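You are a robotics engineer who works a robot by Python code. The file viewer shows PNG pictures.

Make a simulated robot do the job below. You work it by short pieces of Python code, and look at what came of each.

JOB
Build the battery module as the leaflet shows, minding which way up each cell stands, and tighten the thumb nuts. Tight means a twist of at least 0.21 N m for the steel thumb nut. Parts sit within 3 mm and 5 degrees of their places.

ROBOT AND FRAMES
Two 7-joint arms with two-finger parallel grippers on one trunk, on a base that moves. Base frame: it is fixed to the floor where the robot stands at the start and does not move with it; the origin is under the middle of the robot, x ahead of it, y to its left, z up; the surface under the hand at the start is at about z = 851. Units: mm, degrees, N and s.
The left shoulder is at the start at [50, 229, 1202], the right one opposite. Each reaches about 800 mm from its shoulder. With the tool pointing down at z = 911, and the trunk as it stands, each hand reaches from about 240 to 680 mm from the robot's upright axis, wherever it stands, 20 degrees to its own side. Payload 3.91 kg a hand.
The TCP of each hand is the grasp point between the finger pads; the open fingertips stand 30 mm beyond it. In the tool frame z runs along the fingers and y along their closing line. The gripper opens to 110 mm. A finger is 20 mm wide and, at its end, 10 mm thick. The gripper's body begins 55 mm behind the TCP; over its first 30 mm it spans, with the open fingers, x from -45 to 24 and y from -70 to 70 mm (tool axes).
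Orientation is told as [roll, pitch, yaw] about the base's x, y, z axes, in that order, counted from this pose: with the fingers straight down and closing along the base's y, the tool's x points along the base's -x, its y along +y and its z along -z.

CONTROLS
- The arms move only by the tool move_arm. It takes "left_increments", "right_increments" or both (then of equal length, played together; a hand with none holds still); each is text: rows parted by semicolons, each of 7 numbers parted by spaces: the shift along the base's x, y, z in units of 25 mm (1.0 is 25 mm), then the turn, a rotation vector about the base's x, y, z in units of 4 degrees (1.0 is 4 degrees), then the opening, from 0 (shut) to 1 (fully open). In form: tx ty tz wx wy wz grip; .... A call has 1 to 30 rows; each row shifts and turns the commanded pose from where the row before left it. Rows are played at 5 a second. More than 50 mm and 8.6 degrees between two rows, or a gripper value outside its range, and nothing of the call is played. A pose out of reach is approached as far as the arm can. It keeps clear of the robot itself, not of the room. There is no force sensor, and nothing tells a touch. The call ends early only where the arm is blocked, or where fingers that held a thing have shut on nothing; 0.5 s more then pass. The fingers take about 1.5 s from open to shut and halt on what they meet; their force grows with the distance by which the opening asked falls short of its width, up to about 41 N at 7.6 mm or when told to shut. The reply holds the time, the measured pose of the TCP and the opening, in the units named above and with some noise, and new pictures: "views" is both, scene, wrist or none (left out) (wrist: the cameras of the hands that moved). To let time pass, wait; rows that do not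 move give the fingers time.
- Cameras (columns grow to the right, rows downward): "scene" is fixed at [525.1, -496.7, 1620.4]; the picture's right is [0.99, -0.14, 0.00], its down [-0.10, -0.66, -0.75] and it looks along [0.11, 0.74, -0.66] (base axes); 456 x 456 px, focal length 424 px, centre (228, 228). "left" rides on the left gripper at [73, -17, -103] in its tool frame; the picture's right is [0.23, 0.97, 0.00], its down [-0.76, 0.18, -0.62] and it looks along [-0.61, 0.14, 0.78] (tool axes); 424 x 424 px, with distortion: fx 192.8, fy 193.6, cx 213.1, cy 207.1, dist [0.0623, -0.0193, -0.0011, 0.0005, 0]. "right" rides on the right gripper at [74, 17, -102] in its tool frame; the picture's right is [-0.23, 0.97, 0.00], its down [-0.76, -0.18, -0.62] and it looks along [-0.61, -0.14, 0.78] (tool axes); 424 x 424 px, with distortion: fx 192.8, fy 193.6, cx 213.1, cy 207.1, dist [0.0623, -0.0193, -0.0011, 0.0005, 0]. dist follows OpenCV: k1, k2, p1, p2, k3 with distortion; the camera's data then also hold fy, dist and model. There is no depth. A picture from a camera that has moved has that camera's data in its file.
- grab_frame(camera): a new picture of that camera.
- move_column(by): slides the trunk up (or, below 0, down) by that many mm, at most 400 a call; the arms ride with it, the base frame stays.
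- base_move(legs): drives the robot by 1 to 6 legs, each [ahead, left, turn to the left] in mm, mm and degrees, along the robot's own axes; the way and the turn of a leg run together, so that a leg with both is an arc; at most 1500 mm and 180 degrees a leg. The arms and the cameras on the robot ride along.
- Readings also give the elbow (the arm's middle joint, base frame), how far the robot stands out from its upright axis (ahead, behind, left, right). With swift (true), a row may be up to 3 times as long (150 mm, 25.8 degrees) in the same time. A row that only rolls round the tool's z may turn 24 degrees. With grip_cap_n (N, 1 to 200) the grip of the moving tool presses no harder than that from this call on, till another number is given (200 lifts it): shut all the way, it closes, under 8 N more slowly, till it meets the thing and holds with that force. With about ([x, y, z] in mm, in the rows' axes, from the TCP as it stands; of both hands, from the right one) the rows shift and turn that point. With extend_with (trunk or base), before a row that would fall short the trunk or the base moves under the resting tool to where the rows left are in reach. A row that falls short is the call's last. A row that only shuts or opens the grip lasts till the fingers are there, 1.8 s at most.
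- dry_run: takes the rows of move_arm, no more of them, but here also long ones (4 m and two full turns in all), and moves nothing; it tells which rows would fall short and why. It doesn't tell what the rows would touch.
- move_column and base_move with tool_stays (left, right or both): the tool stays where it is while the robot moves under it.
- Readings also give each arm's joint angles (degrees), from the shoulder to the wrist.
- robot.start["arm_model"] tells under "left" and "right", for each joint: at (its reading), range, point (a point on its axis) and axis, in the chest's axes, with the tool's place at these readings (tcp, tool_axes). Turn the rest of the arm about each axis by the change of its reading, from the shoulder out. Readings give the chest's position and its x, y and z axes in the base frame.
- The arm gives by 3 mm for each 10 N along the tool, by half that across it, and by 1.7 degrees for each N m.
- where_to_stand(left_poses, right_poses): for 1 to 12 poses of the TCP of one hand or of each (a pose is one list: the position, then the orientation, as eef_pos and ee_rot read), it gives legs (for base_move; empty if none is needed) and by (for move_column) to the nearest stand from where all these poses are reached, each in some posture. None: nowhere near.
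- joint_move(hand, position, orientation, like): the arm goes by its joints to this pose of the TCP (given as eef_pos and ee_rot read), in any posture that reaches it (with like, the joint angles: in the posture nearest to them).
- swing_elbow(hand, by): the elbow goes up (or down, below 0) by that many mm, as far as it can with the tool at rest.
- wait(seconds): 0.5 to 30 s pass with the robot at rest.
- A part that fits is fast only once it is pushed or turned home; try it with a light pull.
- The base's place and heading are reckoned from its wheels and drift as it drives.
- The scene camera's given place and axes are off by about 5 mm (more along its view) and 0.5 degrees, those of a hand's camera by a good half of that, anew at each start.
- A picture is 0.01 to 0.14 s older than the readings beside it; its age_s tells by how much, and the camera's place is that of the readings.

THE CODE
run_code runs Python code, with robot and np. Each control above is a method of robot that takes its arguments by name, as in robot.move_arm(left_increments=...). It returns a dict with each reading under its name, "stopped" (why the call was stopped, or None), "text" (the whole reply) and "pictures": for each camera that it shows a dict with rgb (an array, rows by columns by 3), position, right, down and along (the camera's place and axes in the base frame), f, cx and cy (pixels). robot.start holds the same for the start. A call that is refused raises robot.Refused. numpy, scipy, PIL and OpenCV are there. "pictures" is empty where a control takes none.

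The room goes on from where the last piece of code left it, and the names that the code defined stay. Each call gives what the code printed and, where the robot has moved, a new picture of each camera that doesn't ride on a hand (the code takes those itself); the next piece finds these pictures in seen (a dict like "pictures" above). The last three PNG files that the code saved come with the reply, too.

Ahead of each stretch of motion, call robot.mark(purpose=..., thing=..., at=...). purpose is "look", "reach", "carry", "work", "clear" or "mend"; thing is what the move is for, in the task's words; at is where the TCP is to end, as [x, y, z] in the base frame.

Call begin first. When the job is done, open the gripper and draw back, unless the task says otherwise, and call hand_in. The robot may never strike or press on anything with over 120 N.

Request:
begin()

```text
The code runs in /workdir/runs/start0.
t: 0.0
left_eef_pos: [311.4, 436.1, 1186.9]
left_ee_rot: [0.0, -0.1, 0.1]
left_opening: 109.9
left_joint angles: [20.7, 111.3, -1.8, 111.5, 116.2, -100.3, 19.7]
left_elbow: [26.5, 518.2, 1311.2]
right_eef_pos: [416.0, 42.0, 1173.7]
right_ee_rot: [-0.1, 0.1, -0.1]
right_opening: 110.1
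right_joint angles: [103.7, 5.5, -76.9, 83.3, -77.6, 105.5, -98.9]
right_elbow: [350.2, -241.1, 1280.0]
trunk travel left (down, up): [-422.0, 81.0]
robot x, y, heading: [0.0, 2.8, -0.1]
stands out: [459.0, 295.0, 586.0, 300.0]
chest position: [0.2, 0.1, 1202.3]
chest axes: [[1.0, 0.0, 0.0], [0.0, 1.0, 0.0], [0.0, 0.0, 1.0]]
at 0 s; pictures: scene
```

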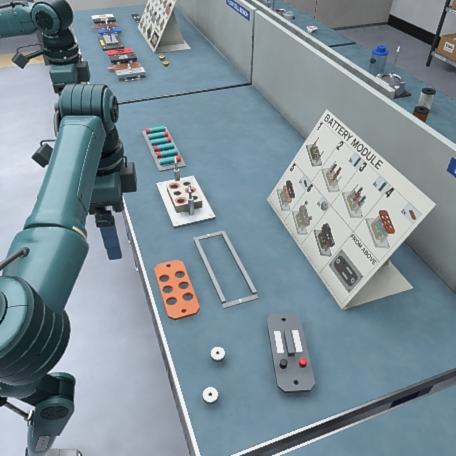

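```python
import cv2, json
from PIL import Image
print({k:v for k,v in robot.start.items() if k not in('pictures','text')})
def save(img,name,scale=1,box=None):
    if box is not None:
        img=img[box[1]:box[3],box[0]:box[2]]
    im=cv2.resize(img,None,fx=scale,fy=scale,interpolation=cv2.INTER_CUBIC)
    Image.fromarray(im).save(name)
P={}
for c in ['scene','left','right']:
    r=robot.grab_frame(camera=c)
    P[c]=r['pictures'][c]
    print({k:v for k,v in P[c].items() if k!='rgb'})
save(P['scene']['rgb'],'s.png',2.2)
save(P['left']['rgb'],'l.png',2)
save(P['right']['rgb'],'r.png',2)
```

```text
{'stopped': None, 't': 0.0, 'left_eef_pos': [311.4, 436.1, 1186.9], 'left_ee_rot': [0.0, -0.1, 0.1], 'left_opening': 109.9, 'left_joint angles': [20.7, 111.3, -1.8, 111.5, 116.2, -100.3, 19.7], 'left_elbow': [26.5, 518.2, 1311.2], 'right_eef_pos': [416.0, 42.0, 1173.7], 'right_ee_rot': [-0.1, 0.1, -0.1], 'right_opening': 110.1, 'right_joint angles': [103.7, 5.5, -76.9, 83.3, -77.6, 105.5, -98.9], 'right_elbow': [350.2, -241.1, 1280.0], 'trunk travel left (down, up)': [-422.0, 81.0], 'robot x, y, heading': [0.0, 2.8, -0.1], 'stands out': [459.0, 295.0, 586.0, 300.0], 'chest position': [0.2, 0.1, 1202.3], 'chest axes': [[1.0, 0.0, 0.0], [0.0, 1.0, 0.0], [0.0, 0.0, 1.0]], 'arm_model': {'left': {'at': [20.75, 111.26, -1.77, 111.47, 116.22, -100.34, 19.71], 'range': [[-66.0, 170.0], [-23.0, 147.0], [-147.0, 147.0], [2.0, 144.0], [-164.0, 164.0], [-115.0, 115.0], [-172.0, 172.0]], 'point': [[50.0, 164.6, 0.0], [50.0, 229.0, 0.0], [38.1, 315.7, 31.5], [29.1, 518.1, 111.6], [122.5, 503.8, 137.7], [311.5, 436.3, 174.4], [311.6, 436.4, 119.4]], 'axis': [[0.0, -1.0, 0.0], [0.9351, 0.0, 0.3543], [0.1284, -0.932, -0.339], [0.3011, 0.3624, -0.8821], [-0.9263, 0.3307, -0.1803], [-0.3361,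 -0.9418, -0.0007], [-0.0011, -0.0004, 1.0]], 'slides': [False, False, False, False, False, False, False], 'tcp': [311.7, 436.4, -15.6], 'tool_axes': [[-1.0, -0.0012, -0.0011], [-0.0012, 1.0, 0.0004], [0.0011, 0.0004, -1.0]]}, 'right': {'at': [103.75, 5.46, -76.94, 83.28, -77.61, 105.51, -98.9], 'range': [[-66.0, 170.0], [-23.0, 147.0], [-147.0, 147.0], [2.0, 144.0], [-164.0, 164.0], [-115.0, 115.0], [-172.0, 172.0]], 'point': [[50.0, -164.6, 0.0], [50.0, -229.0, 0.0], [139.9, -237.8, 22.0], [350.5, -239.1, 78.2], [383.9, -151.9, 108.0], [414.4, 42.3, 162.5], [414.4, 42.3, 107.5]], 'axis': [[0.0, -1.0, 0.0], [0.2377, 0.0, -0.9713], [0.9669, -0.0951, 0.2366], [-0.2524, -0.2249, 0.9411], [0.1492, 0.9519, 0.2675], [-0.9879, 0.1548, 0.0], [0.0, 0.0, -1.0]], 'slides': [False, False, False, False, False, False, False], 'tcp': [414.4, 42.3, -27.5], 'tool_axes': [[-1.0, 0.0001, 0.0], [0.0001, 1.0, 0.0], [0.0, 0.0, -1.0]]}}}
{'position': array([ 525.1, -496.7, 1620.4]), 'right': array([ 0.9895, -0.1445,  0.    ]), 'down': array([-0.0958, -0.6559, -0.7487]), 'along': array([ 0.1082,  0.7409, -0.6629]), 'f': 423.8, 'cx': 228.0, 'cy': 228.0, 'age_s': 0.038}
{'position': array([ 237.4,  420.5, 1289.3]), 'right': array([-2.277e-01,  9.737e-01,  4.000e-04]), 'down': array([0.7615, 0.1778, 0.6232]), 'along': array([ 0.6068,  0.1422, -0.7821]), 'f': 192.8, 'cx': 213.1, 'cy': 207.1, 'fy': 193.6, 'dist': array([ 0.0623, -0.0193, -0.0011,  0.0005,  0.    ]), 'model': 'radial', 'age_s': 0.032}
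{'position': array([ 341.2,   60.7, 1275.3]), 'right': array([ 2.272e-01,  9.738e-01, -1.000e-04]), 'down': array([ 0.7618, -0.1777,  0.623 ]), 'along': array([ 0.6067, -0.1416, -0.7823]), 'f': 192.8, 'cx': 213.1, 'cy': 207.1, 'fy': 193.6, 'dist': array([ 0.0623, -0.0193, -0.0011,  0.0005,  0.    ]), 'model': 'radial', 'age_s': 0.039}
at 0 s; pictures: s.png, l.png, r.png
```

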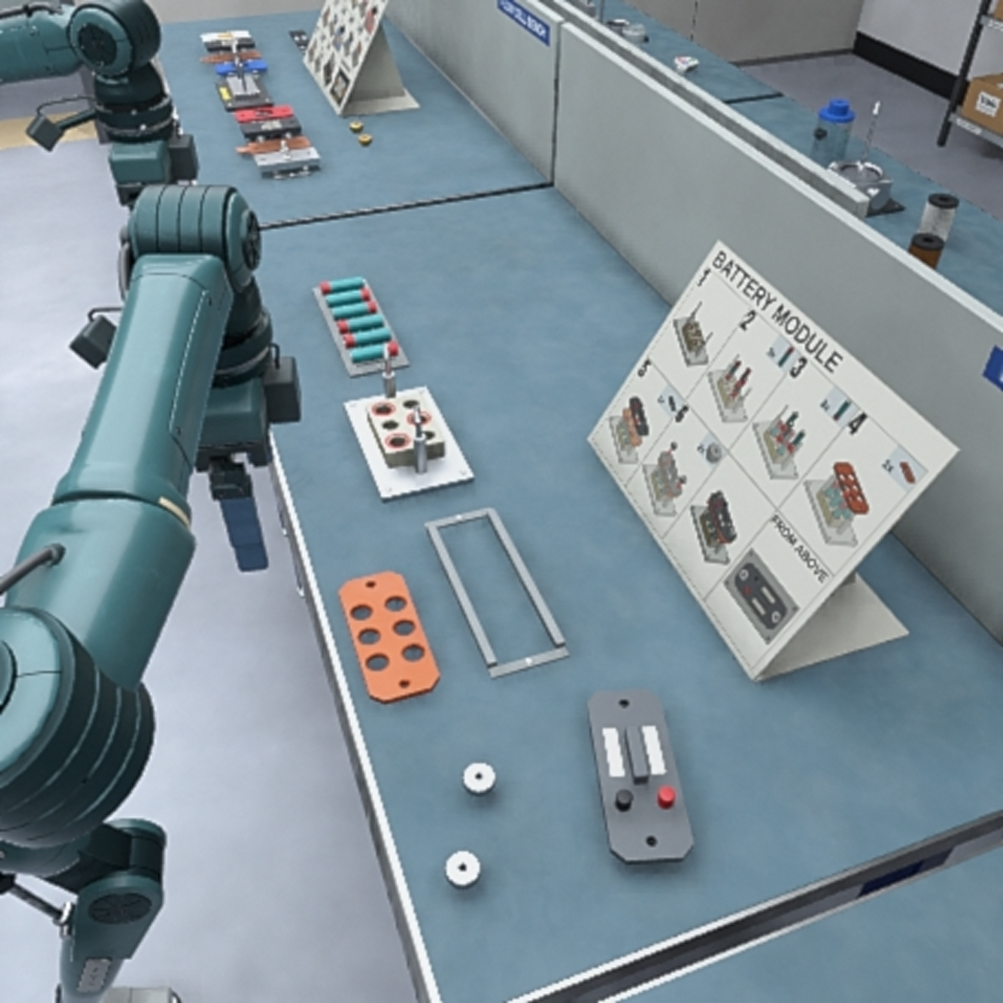

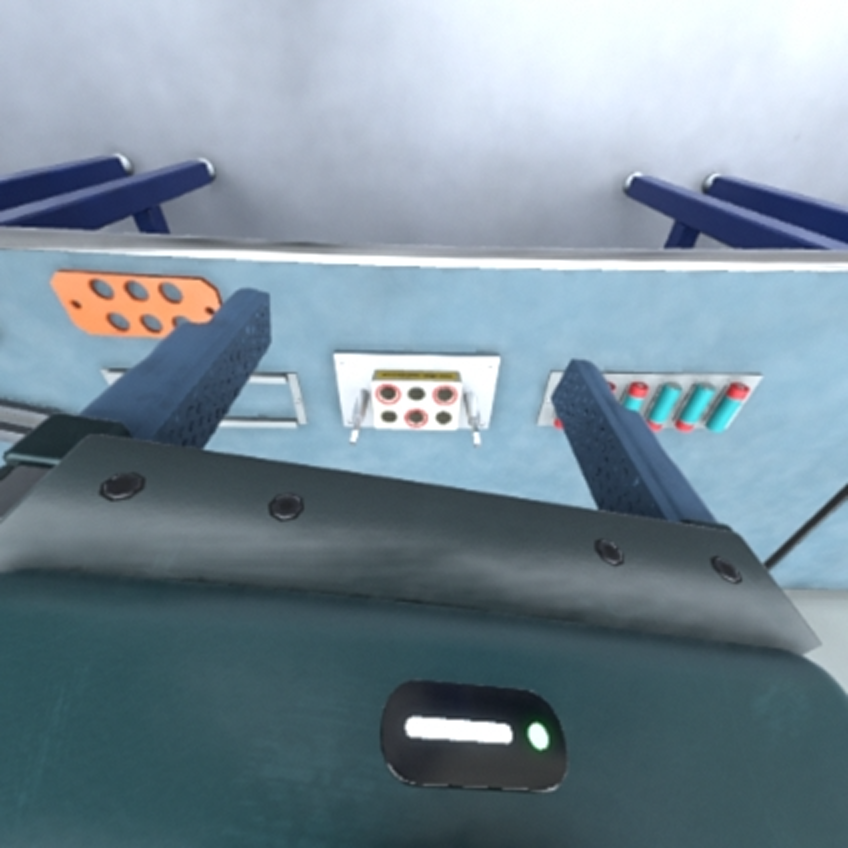

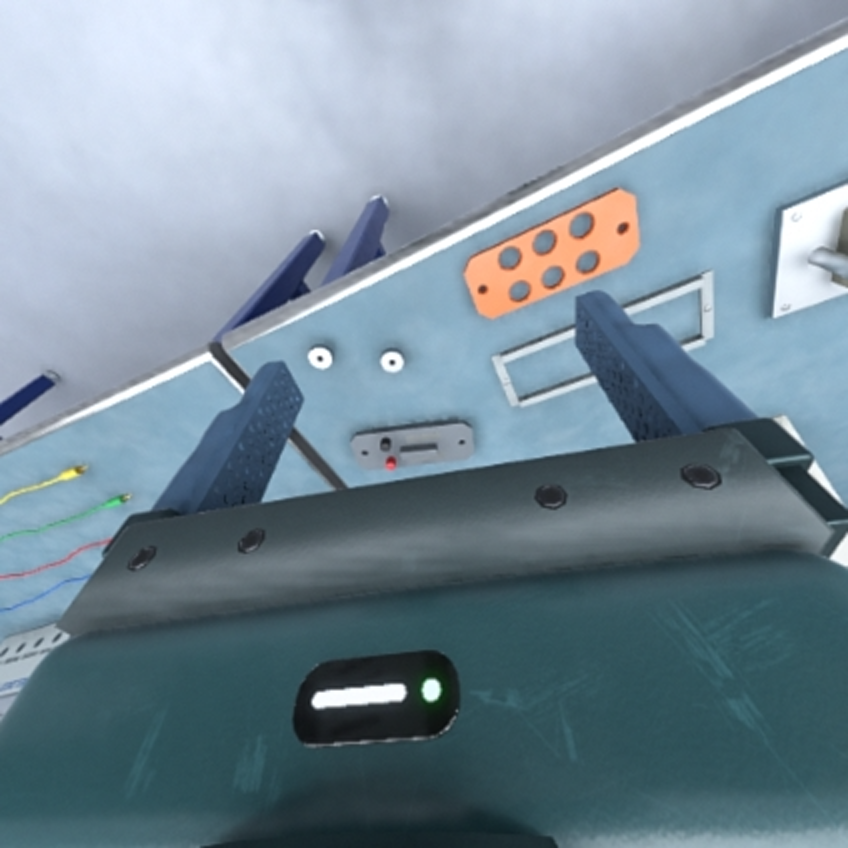

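```python
def avg(c,n=6):
    fs=[robot.grab_frame(camera=c)['pictures'][c] for i in range(n)]
    p=dict(fs[-1]); p['rgb']=np.clip(np.mean([f['rgb'].astype(float) for f in fs],0)+.5,0,255).astype(np.uint8)
    for k in ('position','right','down','along'):
        p[k]=np.mean([f[k] for f in fs],0)
    return p
S0=avg('scene',10); L0=avg('left'); R0=avg('right')
src=np.float32([[718,240],[959,450],[755,680],[588,438]])/2.2
H=cv2.getPerspectiveTransform(src,np.float32([[0,0],[1400,0],[1400,1000],[0,1000]]))
w=cv2.warpPerspective(S0['rgb'],H,(1400,1000),flags=cv2.INTER_LANCZOS4)
Image.fromarray(w).save('leaf.png')
save(S0['rgb'],'s2.png',7,(130,115,240,240))
save(L0['rgb'],'l2.png',5,(150,160,400,240))
```

```text
at 0 s; pictures: leaf.png, s2.png, l2.png
```

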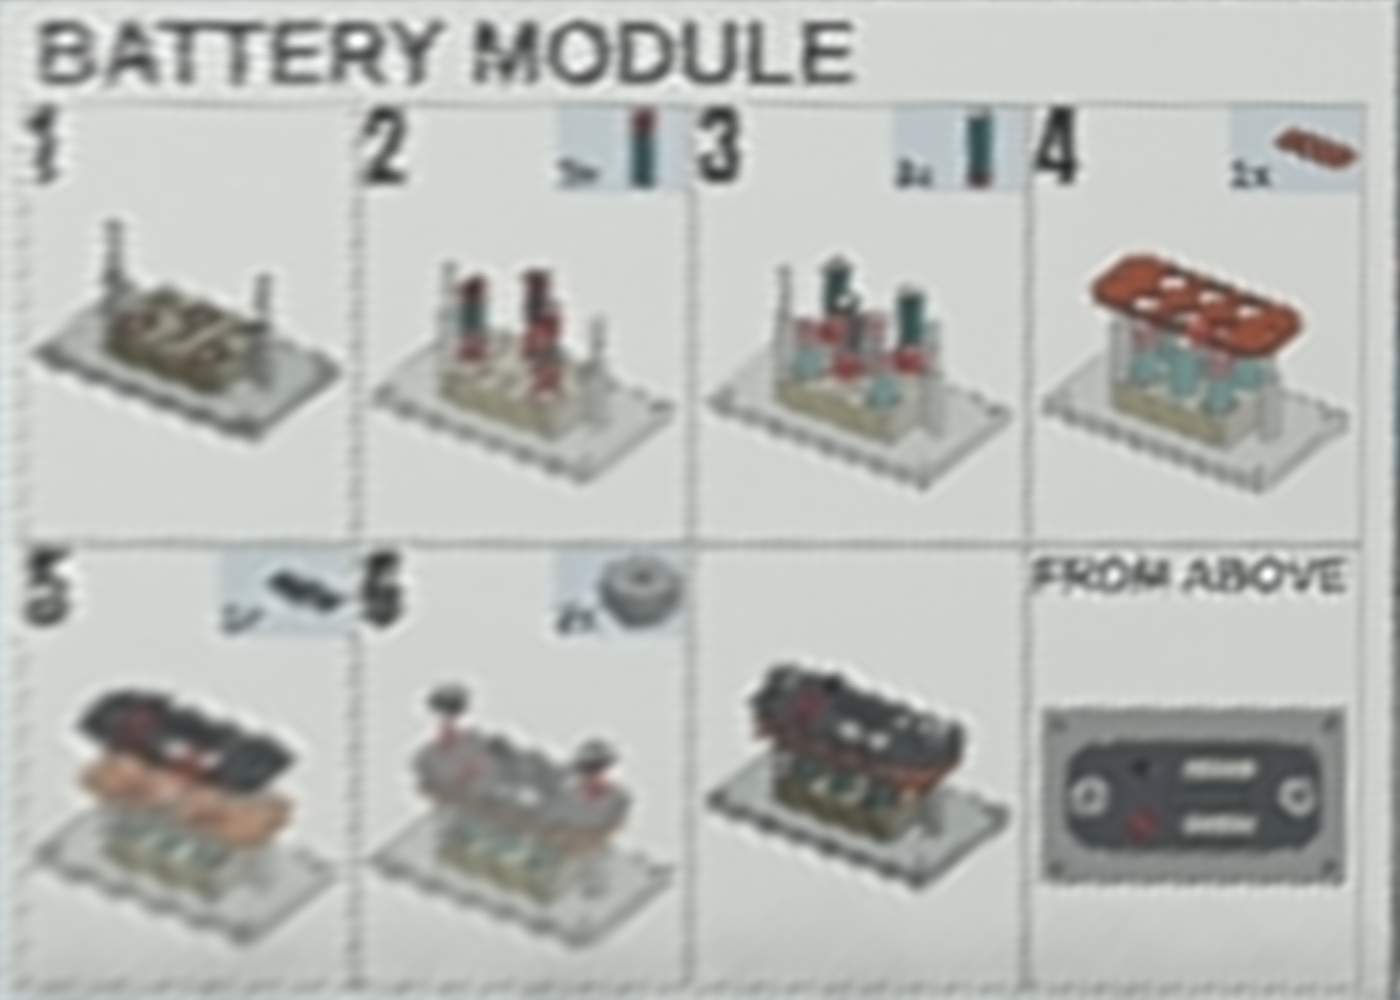

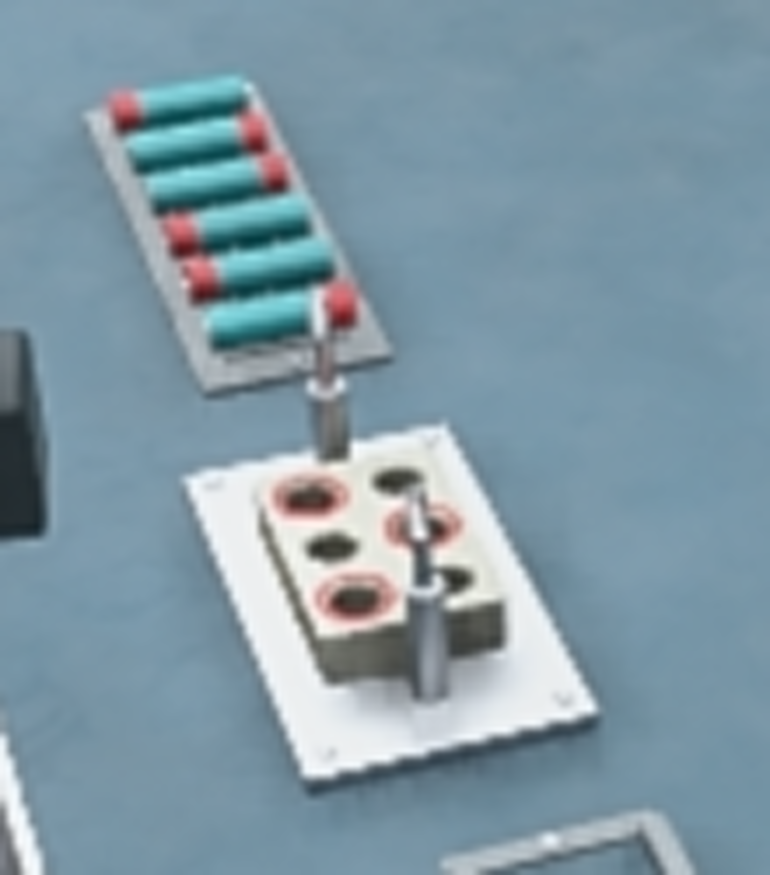

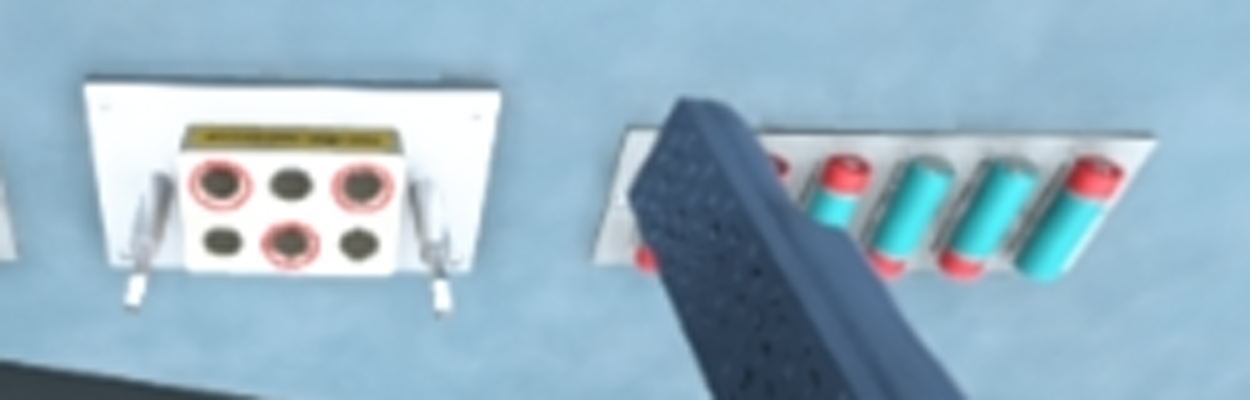

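```python
from scipy.spatial.transform import Rotation as Rot
from scipy.optimize import least_squares
np.set_printoptions(precision=2,suppress=True,linewidth=150)
def KD(p):
    K=np.array([[p['f'],0,p['cx']],[0,p.get('fy',p['f']),p['cy']],[0,0,1.]])
    return K,np.array(p.get('dist',np.zeros(5)),float)
def camR(p):
    R=np.array([p['right'],p['down'],p['along']]).T
    u,s,vt=np.linalg.svd(R); return u@vt
def ray(p,uv):
    K,D=KD(p)
    n=cv2.undistortPointsIter(np.array(uv,float).reshape(-1,1,2),K,D,None,None,(3,50,1e-9)).reshape(-1,2)
    d=np.c_[n,np.ones(len(n))]@camR(p).T
    return d/np.linalg.norm(d,axis=1,keepdims=True)
def onz(p,uv,z):
    d=ray(p,uv); t=(z-p['position'][2])/d[:,2]
    return p['position']+d*t[:,None]
def proj(p,X):
    K,D=KD(p); Xc=(np.array(X,float).reshape(-1,3)-p['position'])@camR(p)
    x=Xc[:,0]/Xc[:,2]; y=Xc[:,1]/Xc[:,2]; r2=x*x+y*y
    k=1+D[0]*r2+D[1]*r2*r2
    xd=x*k+2*D[2]*x*y+D[3]*(r2+2*x*x); yd=y*k+D[2]*(r2+2*y*y)+2*D[3]*x*y
    o=np.c_[K[0,0]*xd+K[0,2],K[1,1]*yd+K[1,2]]
    o[(Xc[:,2]<=0)|(r2>3.5)]=-1000
    return o
def tri(obs):
    A=np.zeros((3,3));b=np.zeros(3)
    for p,uv in obs:
        d=ray(p,uv)[0];M=np.eye(3)-np.outer(d,d);A+=M;b+=M@p['position']
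    X=np.linalg.solve(A,b)
    return X,[np.round(proj(p,X)[0]-uv,2) for p,uv in obs]
def ortho(p,z,xr,yr,s=3,name=None,grid=20):
    # top view: up=+x, left=+y
    xs=xr[1]-(np.arange(int((xr[1]-xr[0])*s)))/s; ys=yr[1]-(np.arange(int((yr[1]-yr[0])*s)))/s
    Y,X=np.meshgrid(ys,xs)
    uv=proj(p,np.c_[X.ravel(),Y.ravel(),np.full(X.size,z)]).astype(np.float32).reshape(X.shape+(2,))
    im=cv2.remap(p['rgb'],uv[...,0],uv[...,1],cv2.INTER_CUBIC)
    if grid:
        ov=im.copy()
        for x in np.arange(np.ceil(xr[0]/grid)*grid,xr[1],grid):
            r=int(round((xr[1]-x)*s)); cv2.line(ov,(0,r),(im.shape[1],r),(255,255,0),1)
        for y in np.arange(np.ceil(yr[0]/grid)*grid,yr[1],grid):
            c=int(round((yr[1]-y)*s)); cv2.line(ov,(c,0),(c,im.shape[0]),(255,255,0),1)
        im=cv2.addWeighted(im,.7,ov,.3,0)
        for x in np.arange(np.ceil(xr[0]/grid)*grid,xr[1],grid):
            cv2.putText(im,str(int(x)),(0,int((xr[1]-x)*s)),0,.4,(0,0,0),1)
        for y in np.arange(np.ceil(yr[0]/grid)*grid,yr[1],grid):
            cv2.putText(im,str(int(y)),(int((yr[1]-y)*s),10),0,.4,(0,0,0),1)
    if name: Image.fromarray(im).save(name)
    return im
ortho(S0,851,(380,900),(-200,800),1.6,'o1.png',50)
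ortho(L0,851,(380,750),(0,800),2,'o2.png',50)
ortho(R0,851,(380,750),(-200,600),2,'o3.png',50);
```

```text
at 0 s; pictures: o1.png, o2.png, o3.png
```

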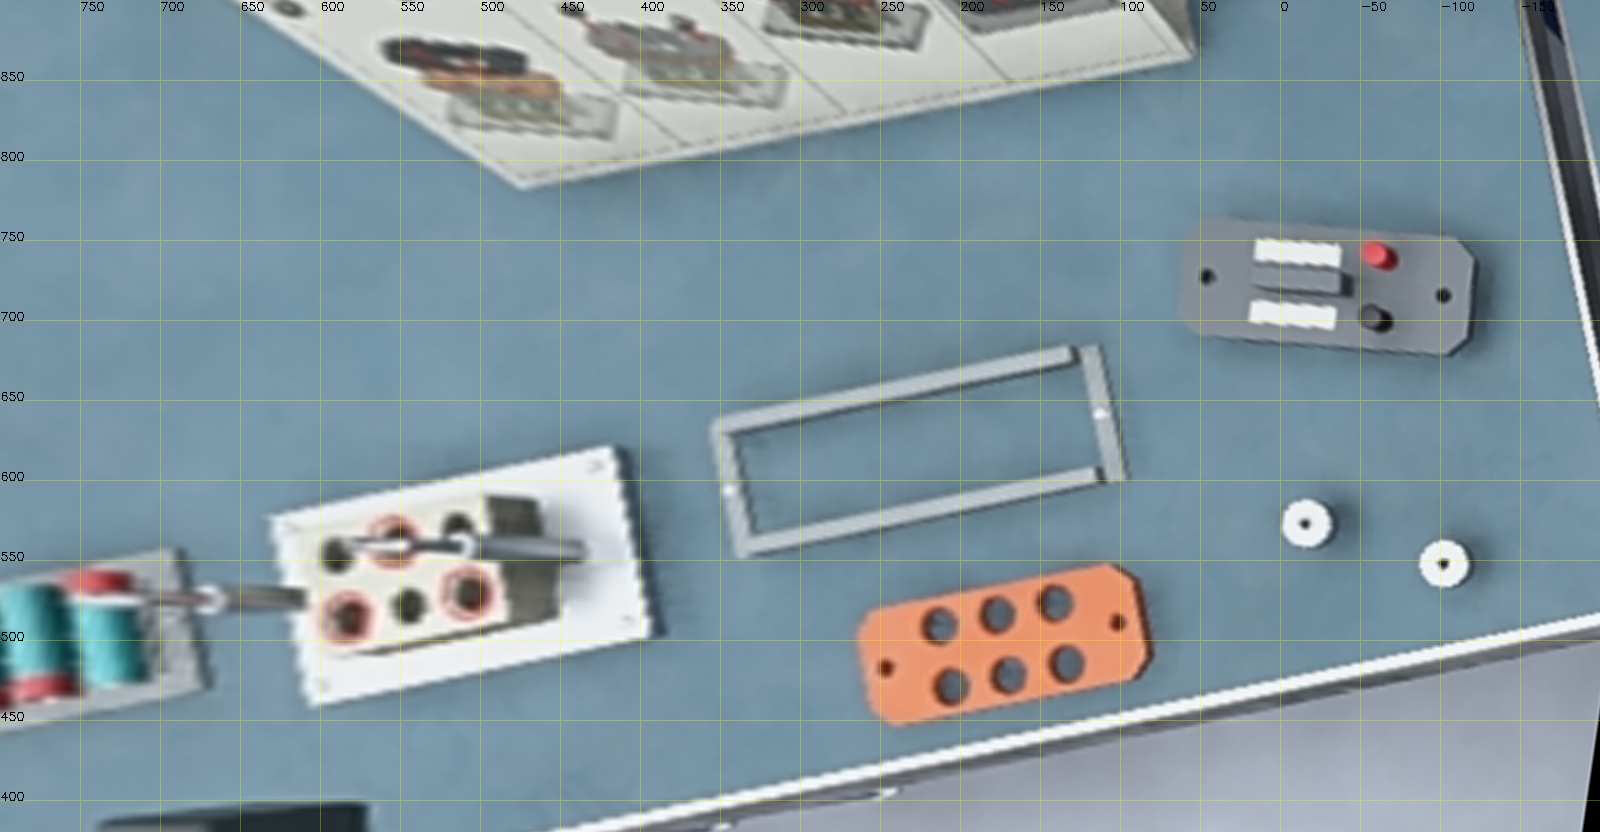

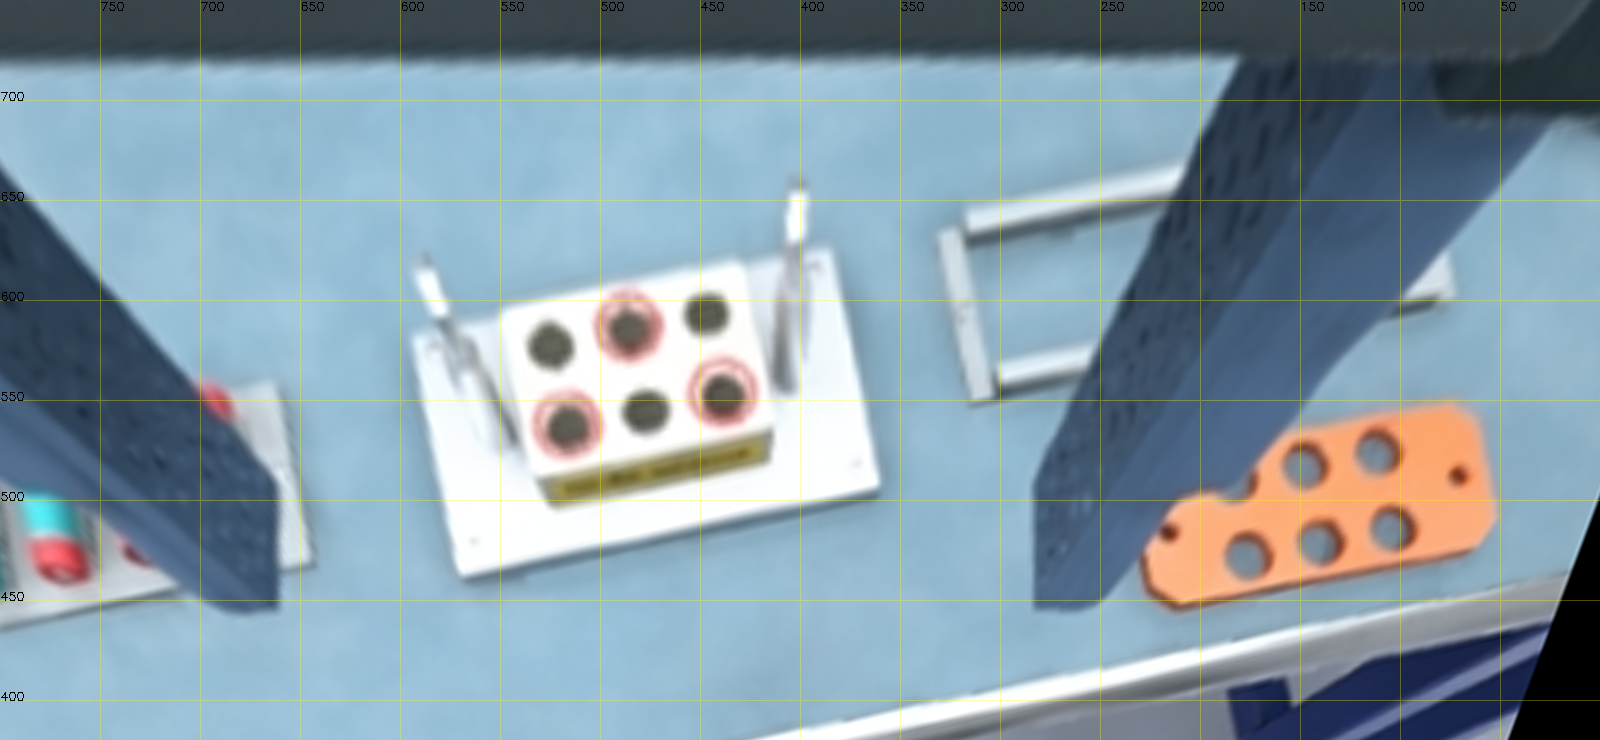

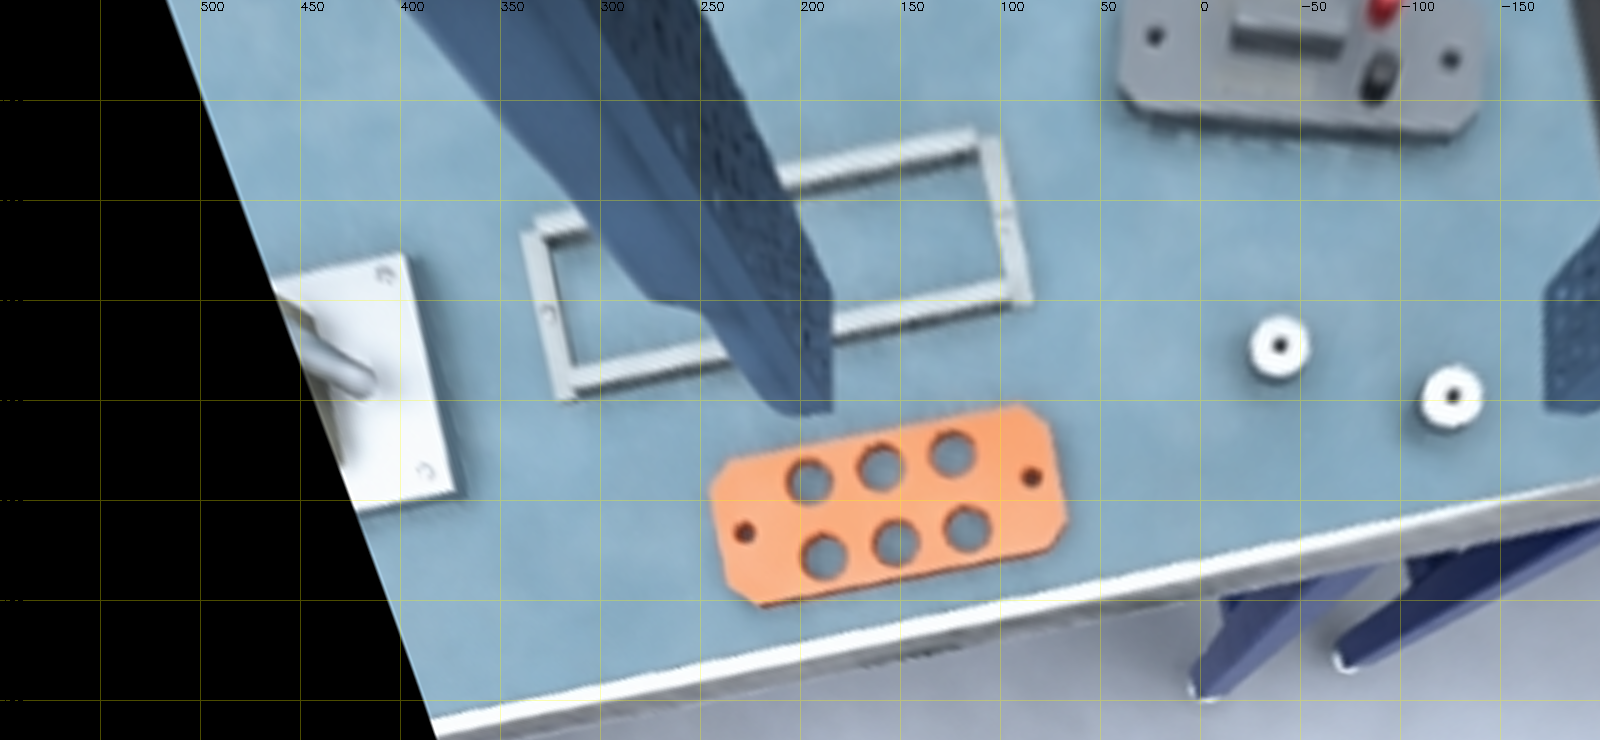

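```python
save(S0['rgb'],'s2.png',6,(0,320,150,456))
for uv in [(75,385),(55,410),(42,443),(70,452)]:
    d=ray(S0,uv)[0]
    print(uv,[ (S0['position']+d*(y-S0['position'][1])/d[1]).round() for y in (-120,-60,0,60,120)])
AM=robot.start['arm_model']
def fk(h,q,full=False):
    m=AM[h]; R=np.eye(3); t=np.zeros(3); pts=[]
    for i in range(7):
        a=np.array(m['axis'][i]);a=a/np.linalg.norm(a);p=np.array(m['point'][i])
        pts.append(R@p+t)
        Ri=Rot.from_rotvec(a*np.radians(q[i]-m['at'][i])).as_matrix()
        t=R@(p-Ri@p)+t; R=R@Ri
    T=R@np.array(m['tcp'])+t; Rt=R@np.array(m['tool_axes']).T
    return (T,Rt,pts) if full else (T,Rt)
Rdown=np.diag([-1.,1,-1])
def ori(r,p,y): return Rot.from_euler('xyz',[r,p,y],degrees=True).as_matrix()@Rdown
def rpy(R): return Rot.from_matrix(R@Rdown).as_euler('xyz',degrees=True)
for h in AM:
    p=np.array(AM[h]['point']); print(np.linalg.norm(p[3]-p[1]),np.linalg.norm(p[5]-p[3]))
ortho(L0,865,(400,640),(350,900),3,'o2.png',20)
ortho(S0,865,(400,640),(350,900),3,'o1.png',20);
```

```text
(75, 385) [array([ 330., -120.,  976.]), array([299., -60., 874.]), array([268.,   0., 771.]), array([237.,  60., 669.]), array([206., 120., 566.])]
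(55, 410) [array([ 280., -120.,  905.]), array([241., -60., 791.]), array([202.,   0., 677.]), array([163.,  60., 563.]), array([124., 120., 449.])]
(42, 443) [array([ 226., -120.,  787.]), array([178., -60., 655.]), array([130.,   0., 522.]), array([ 83.,  60., 389.]), array([ 35., 120., 257.])]
(70, 452) [array([ 263., -120.,  730.]), array([222., -60., 589.]), array([180.,   0., 447.]), array([138.,  60., 305.]), array([ 97., 120., 163.])]
310.596490643407 300.64071580542776
310.67265730990874 300.6254480246142
at 0 s; pictures: s2.png, o2.png, o1.png
```

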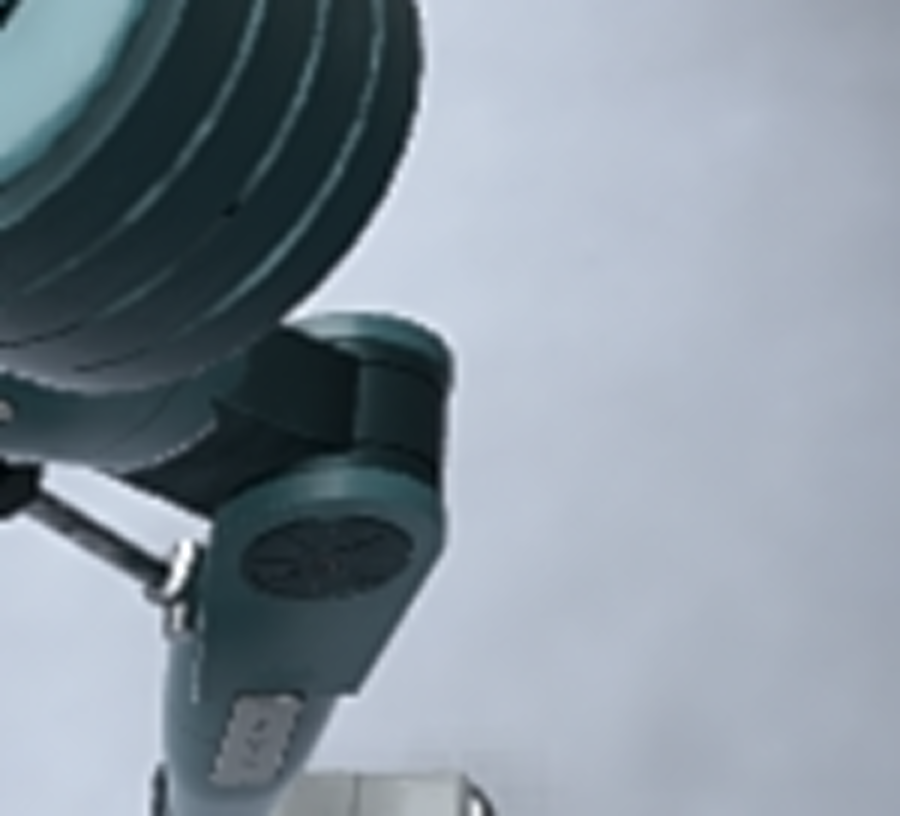

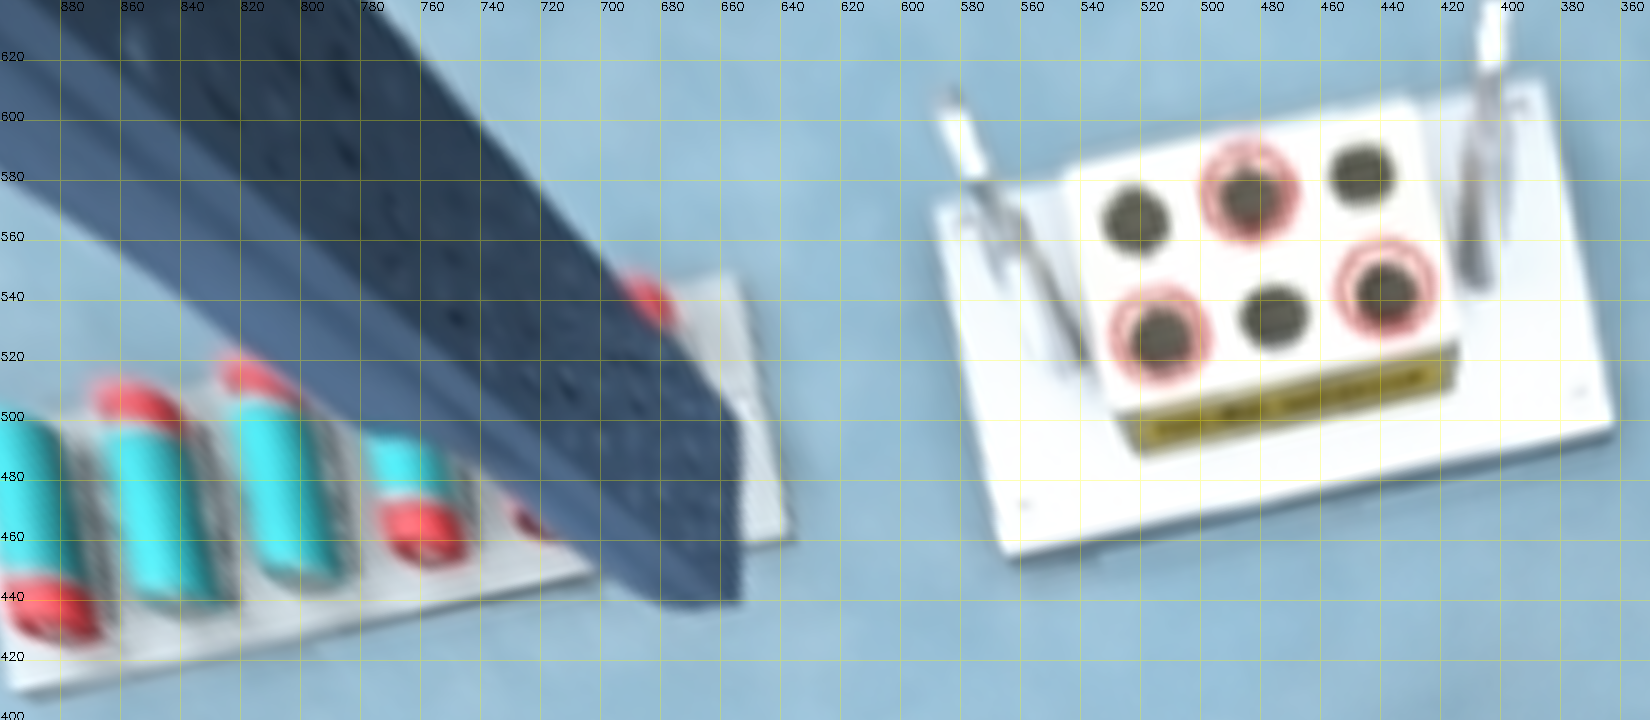

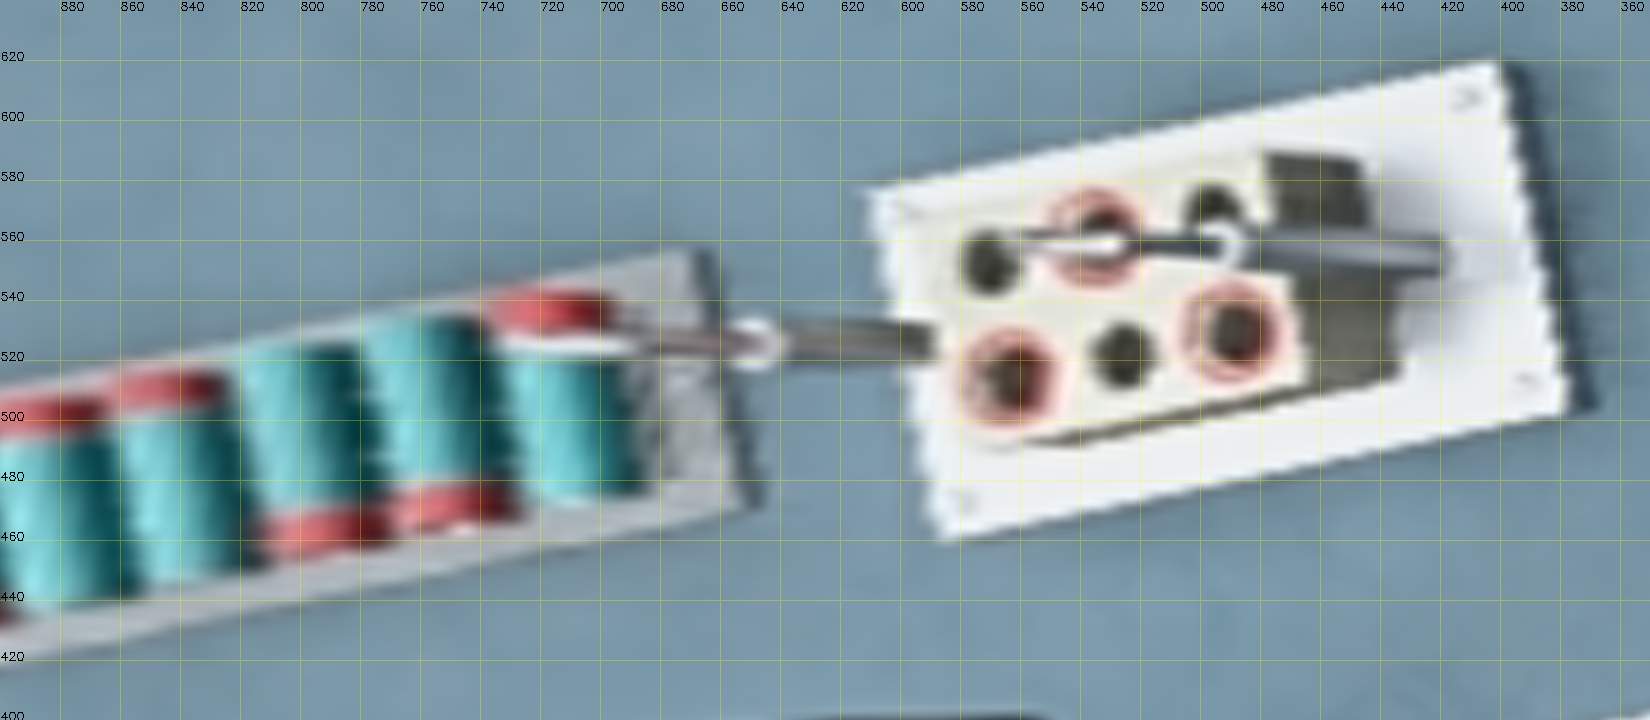

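```python
def ik(h,T,R,q0,wreg=0.02,marg=3):
    rg=np.array(AM[h]['range']);lo=rg[:,0]+marg;hi=rg[:,1]-marg
    q0=np.clip(q0,lo+.01,hi-.01); mid=rg.mean(1);half=(rg[:,1]-rg[:,0])/2
    def f(q):
        t,r=fk(h,q)
        return np.r_[t-T,np.degrees(Rot.from_matrix(r@R.T).as_rotvec())*3,wreg*(q-q0),1.0*((q-mid)/half)**4]
    s=least_squares(f,q0,bounds=(lo,hi),max_nfev=40)
    return s.x,np.linalg.norm(s.fun[:6])
def test(h,stand,poses,zc=1202,q0=None,pr=True):
    q=np.array(AM[h]['at']) if q0 is None else q0
    Rz=Rot.from_euler('z',stand[2],degrees=True).as_matrix()
    for p in poses:
        T=Rz.T@(np.array(p[:3],float)-[stand[0],stand[1],zc]); R=Rz.T@ori(*p[3:])
        q,e=ik(h,T,R,q)
        el=fk(h,q,True)[2][3]
        if pr: print(p,q.round(),round(e,1),(Rz@el+[stand[0],stand[1],zc]).round())
    return q
for st in [(-530,0,0),(-530,-100,0),(-500,60,0)]:
    print(st)
    test('left',st,[(-100,250,1050,0,10,0),(45,210,885,0,40,0),(45,414,885,0,40,0),(0,200,1000,0,0,0),(-38,37,940,0,-50,0),(0,-37,940,0,-50,0)])
    test('right',st,[(-110,-311,885,0,0,90),(0,0,980,0,0,90),(66,-553,890,0,0,-106),(0,0,1000,0,0,0),(0,73,980,0,0,0),(-119,-585,885,0,0,0)])
```

```text
(-530, 0, 0)
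(-100, 250, 1050, 0, 10, 0) [-47. 142.  36. 102. 127. -71.  37.] 0.0 [-287.  412. 1362.]
(45, 210, 885, 0, 40, 0) [-63. 144.  33.  87. 136. -54.  25.] 157.4 [-243.  403. 1304.]
(45, 414, 885, 0, 40, 0) [-63. 144.  16.  71. 140. -61.   2.] 130.7 [-245.  407. 1300.]
(0, 200, 1000, 0, 0, 0) [-63. 144.  49.  92. 112. -61.  43.] 24.5 [-243.  399. 1308.]
(-38, 37, 940, 0, -50, 0) [-63. 144.  43. 125.  30. -40. 116.] 108.6 [-243.  400. 1306.]
(0, -37, 940, 0, -50, 0) [-63. 144.  47. 121.  35. -32. 111.] 166.7 [-243.  399. 1308.]
(-110, -311, 885, 0, 0, 90) [ 107.   49. -144.  121. -127.   55. -169.] 83.2 [-273. -456. 1248.]
(0, 0, 980, 0, 0, 90) [ 113.    5. -129.   93.  -90.   49. -169.] 79.5 [-190. -238. 1312.]
(66, -553, 890, 0, 0, -106) [  77.   37. -144.    5. -161.  -98. -169.] 411.9 [-236. -408. 1129.]
(0, 0, 1000, 0, 0, 0) [ 118.   12. -144.   99. -161.   -1.  -18.] 133.5 [-202. -280. 1331.]
(0, 73, 980, 0, 0, 0) [ 116.   -0. -144.   89. -161.   -9.   -7.] 126.5 [-195. -215. 1325.]
(-119, -585, 885, 0, 0, 0) [ 106.   77. -135.   81.  -90.   60. -169.] 33.6 [-395. -528. 1212.]
(-530, -100, 0)
(-100, 250, 1050, 0, 10, 0) [-41. 133.  25.  98. 125. -74.  23.] 0.0 [-325.  351. 1354.]
(45, 210, 885, 0, 40, 0) [-63. 144.  25.  79. 137. -59.  14.] 137.2 [-244.  304. 1302.]
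(45, 414, 885, 0, 40, 0) [-63. 144.   6.  65. 143. -59.  -9.] 138.7 [-246.  309. 1299.]
(0, 200, 1000, 0, 0, 0) [-59. 144.  35.  82. 123. -62.  26.] 0.0 [-251.  302. 1321.]
(-38, 37, 940, 0, -50, 0) [-63. 144.  35. 124.  24. -47. 121.] 48.3 [-243.  302. 1304.]
(0, -37, 940, 0, -50, 0) [-63. 144.  41. 120.  31. -37. 114.] 100.4 [-243.  301. 1306.]
(-110, -311, 885, 0, 0, 90) [ 110.   33. -144.  119. -114.   48. -169.] 52.3 [-224. -489. 1277.]
(0, 0, 980, 0, 0, 90) [ 104.   -6. -118.   78.  -90.   59. -169.] 81.7 [-180. -281. 1269.]
(66, -553, 890, 0, 0, -106) [  77.   30. -144.    5. -161. -106. -169.] 385.8 [-215. -472. 1126.]
(0, 0, 1000, 0, 0, 0) [ 120.   -5. -144.   85. -161.  -15.   -0.] 125.4 [-204. -291. 1340.]
(0, 73, 980, 0, 0, 0) [ 116.  -14. -144.   75. -161.  -19.    7.] 126.2 [-205. -241. 1317.]
(-119, -585, 885, 0, 0, 0) [ 105.   75. -132.   90.  -86.   62. -167.] 0.1 [-383. -624. 1214.]
(-500, 60, 0)
(-100, 250, 1050, 0, 10, 0) [-49. 144.  44. 109. 125. -70.  50.] 0.0 [-244.  460. 1360.]
(45, 210, 885, 0, 40, 0) [-63. 144.  36.  94. 136. -51.  32.] 160.4 [-213.  462. 1304.]
(45, 414, 885, 0, 40, 0) [-63. 144.  21.  77. 139. -62.   9.] 115.6 [-214.  465. 1301.]
(0, 200, 1000, 0, 0, 0) [-63. 144.  53. 101. 108. -58.  55.] 38.7 [-213.  458. 1309.]
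(-38, 37, 940, 0, -50, 0) [-63. 144.  46. 129.  32. -39. 115.] 144.1 [-213.  460. 1307.]
(0, -37, 940, 0, -50, 0) [-63. 144.  50. 125.  36. -32. 111.] 203.1 [-213.  459. 1308.]
(-110, -311, 885, 0, 0, 90) [ 104.   59. -144.  124. -135.   62. -169.] 101.9 [-284. -430. 1228.]
(0, 0, 980, 0, 0, 90) [ 121.    9. -138.  105.  -90.   42. -169.] 71.5 [-178. -205. 1348.]
(66, -553, 890, 0, 0, -106) [  76.   43. -144.    5. -161.  -97. -169.] 426.5 [-224. -370. 1130.]
(0, 0, 1000, 0, 0, 0) [ 115.   11. -130.   84.  -57.   62. -125.] 0.1 [-167. -212. 1323.]
(0, 73, 980, 0, 0, 0) [ 107.    2. -122.   74.  -63.   67. -119.] 0.0 [-150. -163. 1281.]
(-119, -585, 885, 0, 0, 0) [ 114.   81. -144.   79.  -95.   58. -169.] 53.1 [-389. -474. 1211.]
at 0 s; pictures: none, as the robot has not moved
```

```python
def rotm(a,th):
    K=np.array([[0,-a[2],a[1]],[a[2],0,-a[0]],[-a[1],a[0],0]])
    return np.eye(3)+np.sin(th)*K+(1-np.cos(th))*K@K
_AX={h:[np.array(a)/np.linalg.norm(a) for a in AM[h]['axis']] for h in AM}
_PT={h:[np.array(a) for a in AM[h]['point']] for h in AM}
def fkj(h,q):
    m=AM[h]; R=np.eye(3); t=np.zeros(3); pts=[];ax=[]
    for i in range(7):
        a=_AX[h][i];p=_PT[h][i]
        pts.append(R@p+t);ax.append(R@a)
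        Ri=rotm(a,np.radians(q[i]-m['at'][i]))
        t=R@(p-Ri@p)+t; R=R@Ri
    T=R@np.array(m['tcp'])+t; Rt=R@np.array(m['tool_axes']).T
    pts=np.array(pts);ax=np.array(ax)
    J=np.r_[np.cross(ax,T-pts).T,ax.T*200]*np.pi/180
    return T,Rt,pts,J
def ik(h,T,R,q0,n=60,gain=0.15):
    rg=np.array(AM[h]['range']);lo=rg[:,0]+2;hi=rg[:,1]-2
    q=np.clip(np.array(q0,float),lo,hi)
    for i in range(n):
        t,r,pts,J=fkj(h,q)
        e=np.r_[T-t,Rot.from_matrix(R@r.T).as_rotvec()*200]
        Ji=J.T@np.linalg.inv(J@J.T+0.05*np.eye(6))
        g=(np.maximum(0,45-(q-lo))**2-np.maximum(0,45-(hi-q))**2)/45*gain*(i<n-6)
        dq=Ji@e+(np.eye(7)-Ji@J)@g
        m=np.abs(dq).max()
        if m>15: dq*=15/m
        q=np.clip(q+dq,lo,hi)
    return q,np.linalg.norm(e)
def margin(h,q):
    rg=np.array(AM[h]['range']); return min((q-rg[:,0]).min(),(rg[:,1]-q).min())
def sols(h,stand,p,zc=1202):
    Rz=Rot.from_euler('z',stand[2],degrees=True).as_matrix()
    T=Rz.T@(np.array(p[:3],float)-[stand[0],stand[1],zc]); R=Rz.T@ori(*p[3:])
    out=[]
    for b in ([70,40,-60,70],[10,110,0,80]):
      for w in ([90,-80,60],[-90,80,-60],[90,-80,-100],[-90,80,100]):
        q,e=ik(h,T,R,b+w)
        if e<1 and not any(np.abs(q-o).max()<25 for o in out): out.append(q)
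    print(h,p)
    for q in out: print('     ',q.round(),'m',round(margin(h,q)),'elb',(Rz@fkj(h,q)[2][3]+[stand[0],stand[1],zc]).round())
st=(-510,0,0)
for p in [(-100,250,1050,0,10,0),(45,210,885,0,40,0),(45,414,885,0,40,0),(0,200,1000,0,0,0),(-38,37,940,0,-50,0),(0,-37,940,0,-50,0)]: sols('left',st,p)
for p in [(-110,-311,885,0,0,90),(0,0,980,0,0,90),(-110,-311,885,0,0,-90),(0,0,980,0,0,-90),(66,-553,890,0,0,-106),(66,-553,890,0,0,74),(0,73,980,0,0,0),(-119,-585,885,0,0,0)]: sols('right',st,p)
```

```text
left (-100, 250, 1050, 0, 10, 0)
      [ 108.   54. -107.  107.  107.  -92.   51.] m 23 elb [-272.  469. 1259.]
      [ 108.   54. -106.  107.  -73.   92. -129.] m 23 elb [-271.  470. 1256.]
      [-49. 135.  43. 107. 121. -75.  43.] m 12 elb [-277.  438. 1341.]
      [ -49.  135.   43.  107.  -59.   76. -137.] m 12 elb [-277.  439. 1339.]
left (45, 210, 885, 0, 40, 0)
left (45, 414, 885, 0, 40, 0)
left (0, 200, 1000, 0, 0, 0)
      [ 93.  40. -97.  90.  93. -85.  49.] m 30 elb [-210.  413. 1215.]
      [  93.   40.  -97.   90.  -88.   85. -131.] m 30 elb [-210.  413. 1213.]
left (-38, 37, 940, 0, -50, 0)
      [ 71.  24. -98. 114.  17. -88.  97.] m 27 elb [-186.  335. 1102.]
      [  94.   15. -122.  114. -150.   78.  -61.] m 14 elb [-157.  295. 1214.]
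      [ 31.  15. -57. 114.  -8. -92.  58.] m 23 elb [-294.  292.  947.]
left (0, -37, 940, 0, -50, 0)
      [ 73.   9. -98.  97.  22. -85.  96.] m 30 elb [-165.  259. 1109.]
      [  91.    3. -118.   97. -144.   75.  -66.] m 20 elb [-149.  230. 1201.]
      [ 43.   5. -65.  97.  -4. -90.  65.] m 25 elb [-242.  236.  981.]
right (-110, -311, 885, 0, 0, 90)
      [ 60.  66. -78. 110.  73. -80. -45.] m 34 elb [-333. -504. 1134.]
      [  51.   65.  -67.  110. -109.   84.  133.] m 31 elb [-339. -501. 1114.]
      [-60. 133.  23. 110. -83.  43. 138.] m 6 elb [-262. -450. 1294.]
      [-60. 133.  23. 110.  97. -43. -42.] m 6 elb [-263. -451. 1293.]
right (0, 0, 980, 0, 0, 90)
      [ 91.   9. -97.  73.  93. -83. -26.] m 32 elb [-151. -258. 1203.]
      [ 83.   9. -85.  73. -98.  91. 153.] m 19 elb [-153. -259. 1165.]
right (-110, -311, 885, 0, 0, -90)
      [ 58.  66. -75. 110.  73. -81. 134.] m 34 elb [-334. -504. 1129.]
      [  60.   66.  -78.  110. -107.   80.  -45.] m 34 elb [-333. -504. 1133.]
      [-60. 133.  23. 110.  98. -43. 138.] m 6 elb [-262. -450. 1294.]
right (0, 0, 980, 0, 0, -90)
      [ 88.   9. -93.  73.  89. -86. 154.] m 18 elb [-151. -259. 1191.]
      [ 91.   9. -97.  73. -87.  84. -26.] m 31 elb [-151. -258. 1202.]
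right (66, -553, 890, 0, 0, -106)
right (66, -553, 890, 0, 0, 74)
right (0, 73, 980, 0, 0, 0)
      [ 89.  -5. -96.  59.  93. -85.  63.] m 18 elb [-153. -185. 1197.]
      [  90.   -5.  -96.   59.  -87.   85. -117.] m 18 elb [-153. -185. 1198.]
right (-119, -585, 885, 0, 0, 0)
      [ 50.  80. -66.  75.  88. -73.  -7.] m 42 elb [-401. -532. 1163.]
      [ 26.  76. -35.  75.  80. -79.  -7.] m 36 elb [-408. -528. 1134.]
      [-54. 115.   7.  75. 125. -49. -15.] m 12 elb [-342. -510. 1262.]
      [-54. 125.  -7.  75. -34.  42. 155.] m 12 elb [-306. -484. 1288.]
at 0 s; pictures: none, as the robot has not moved
```

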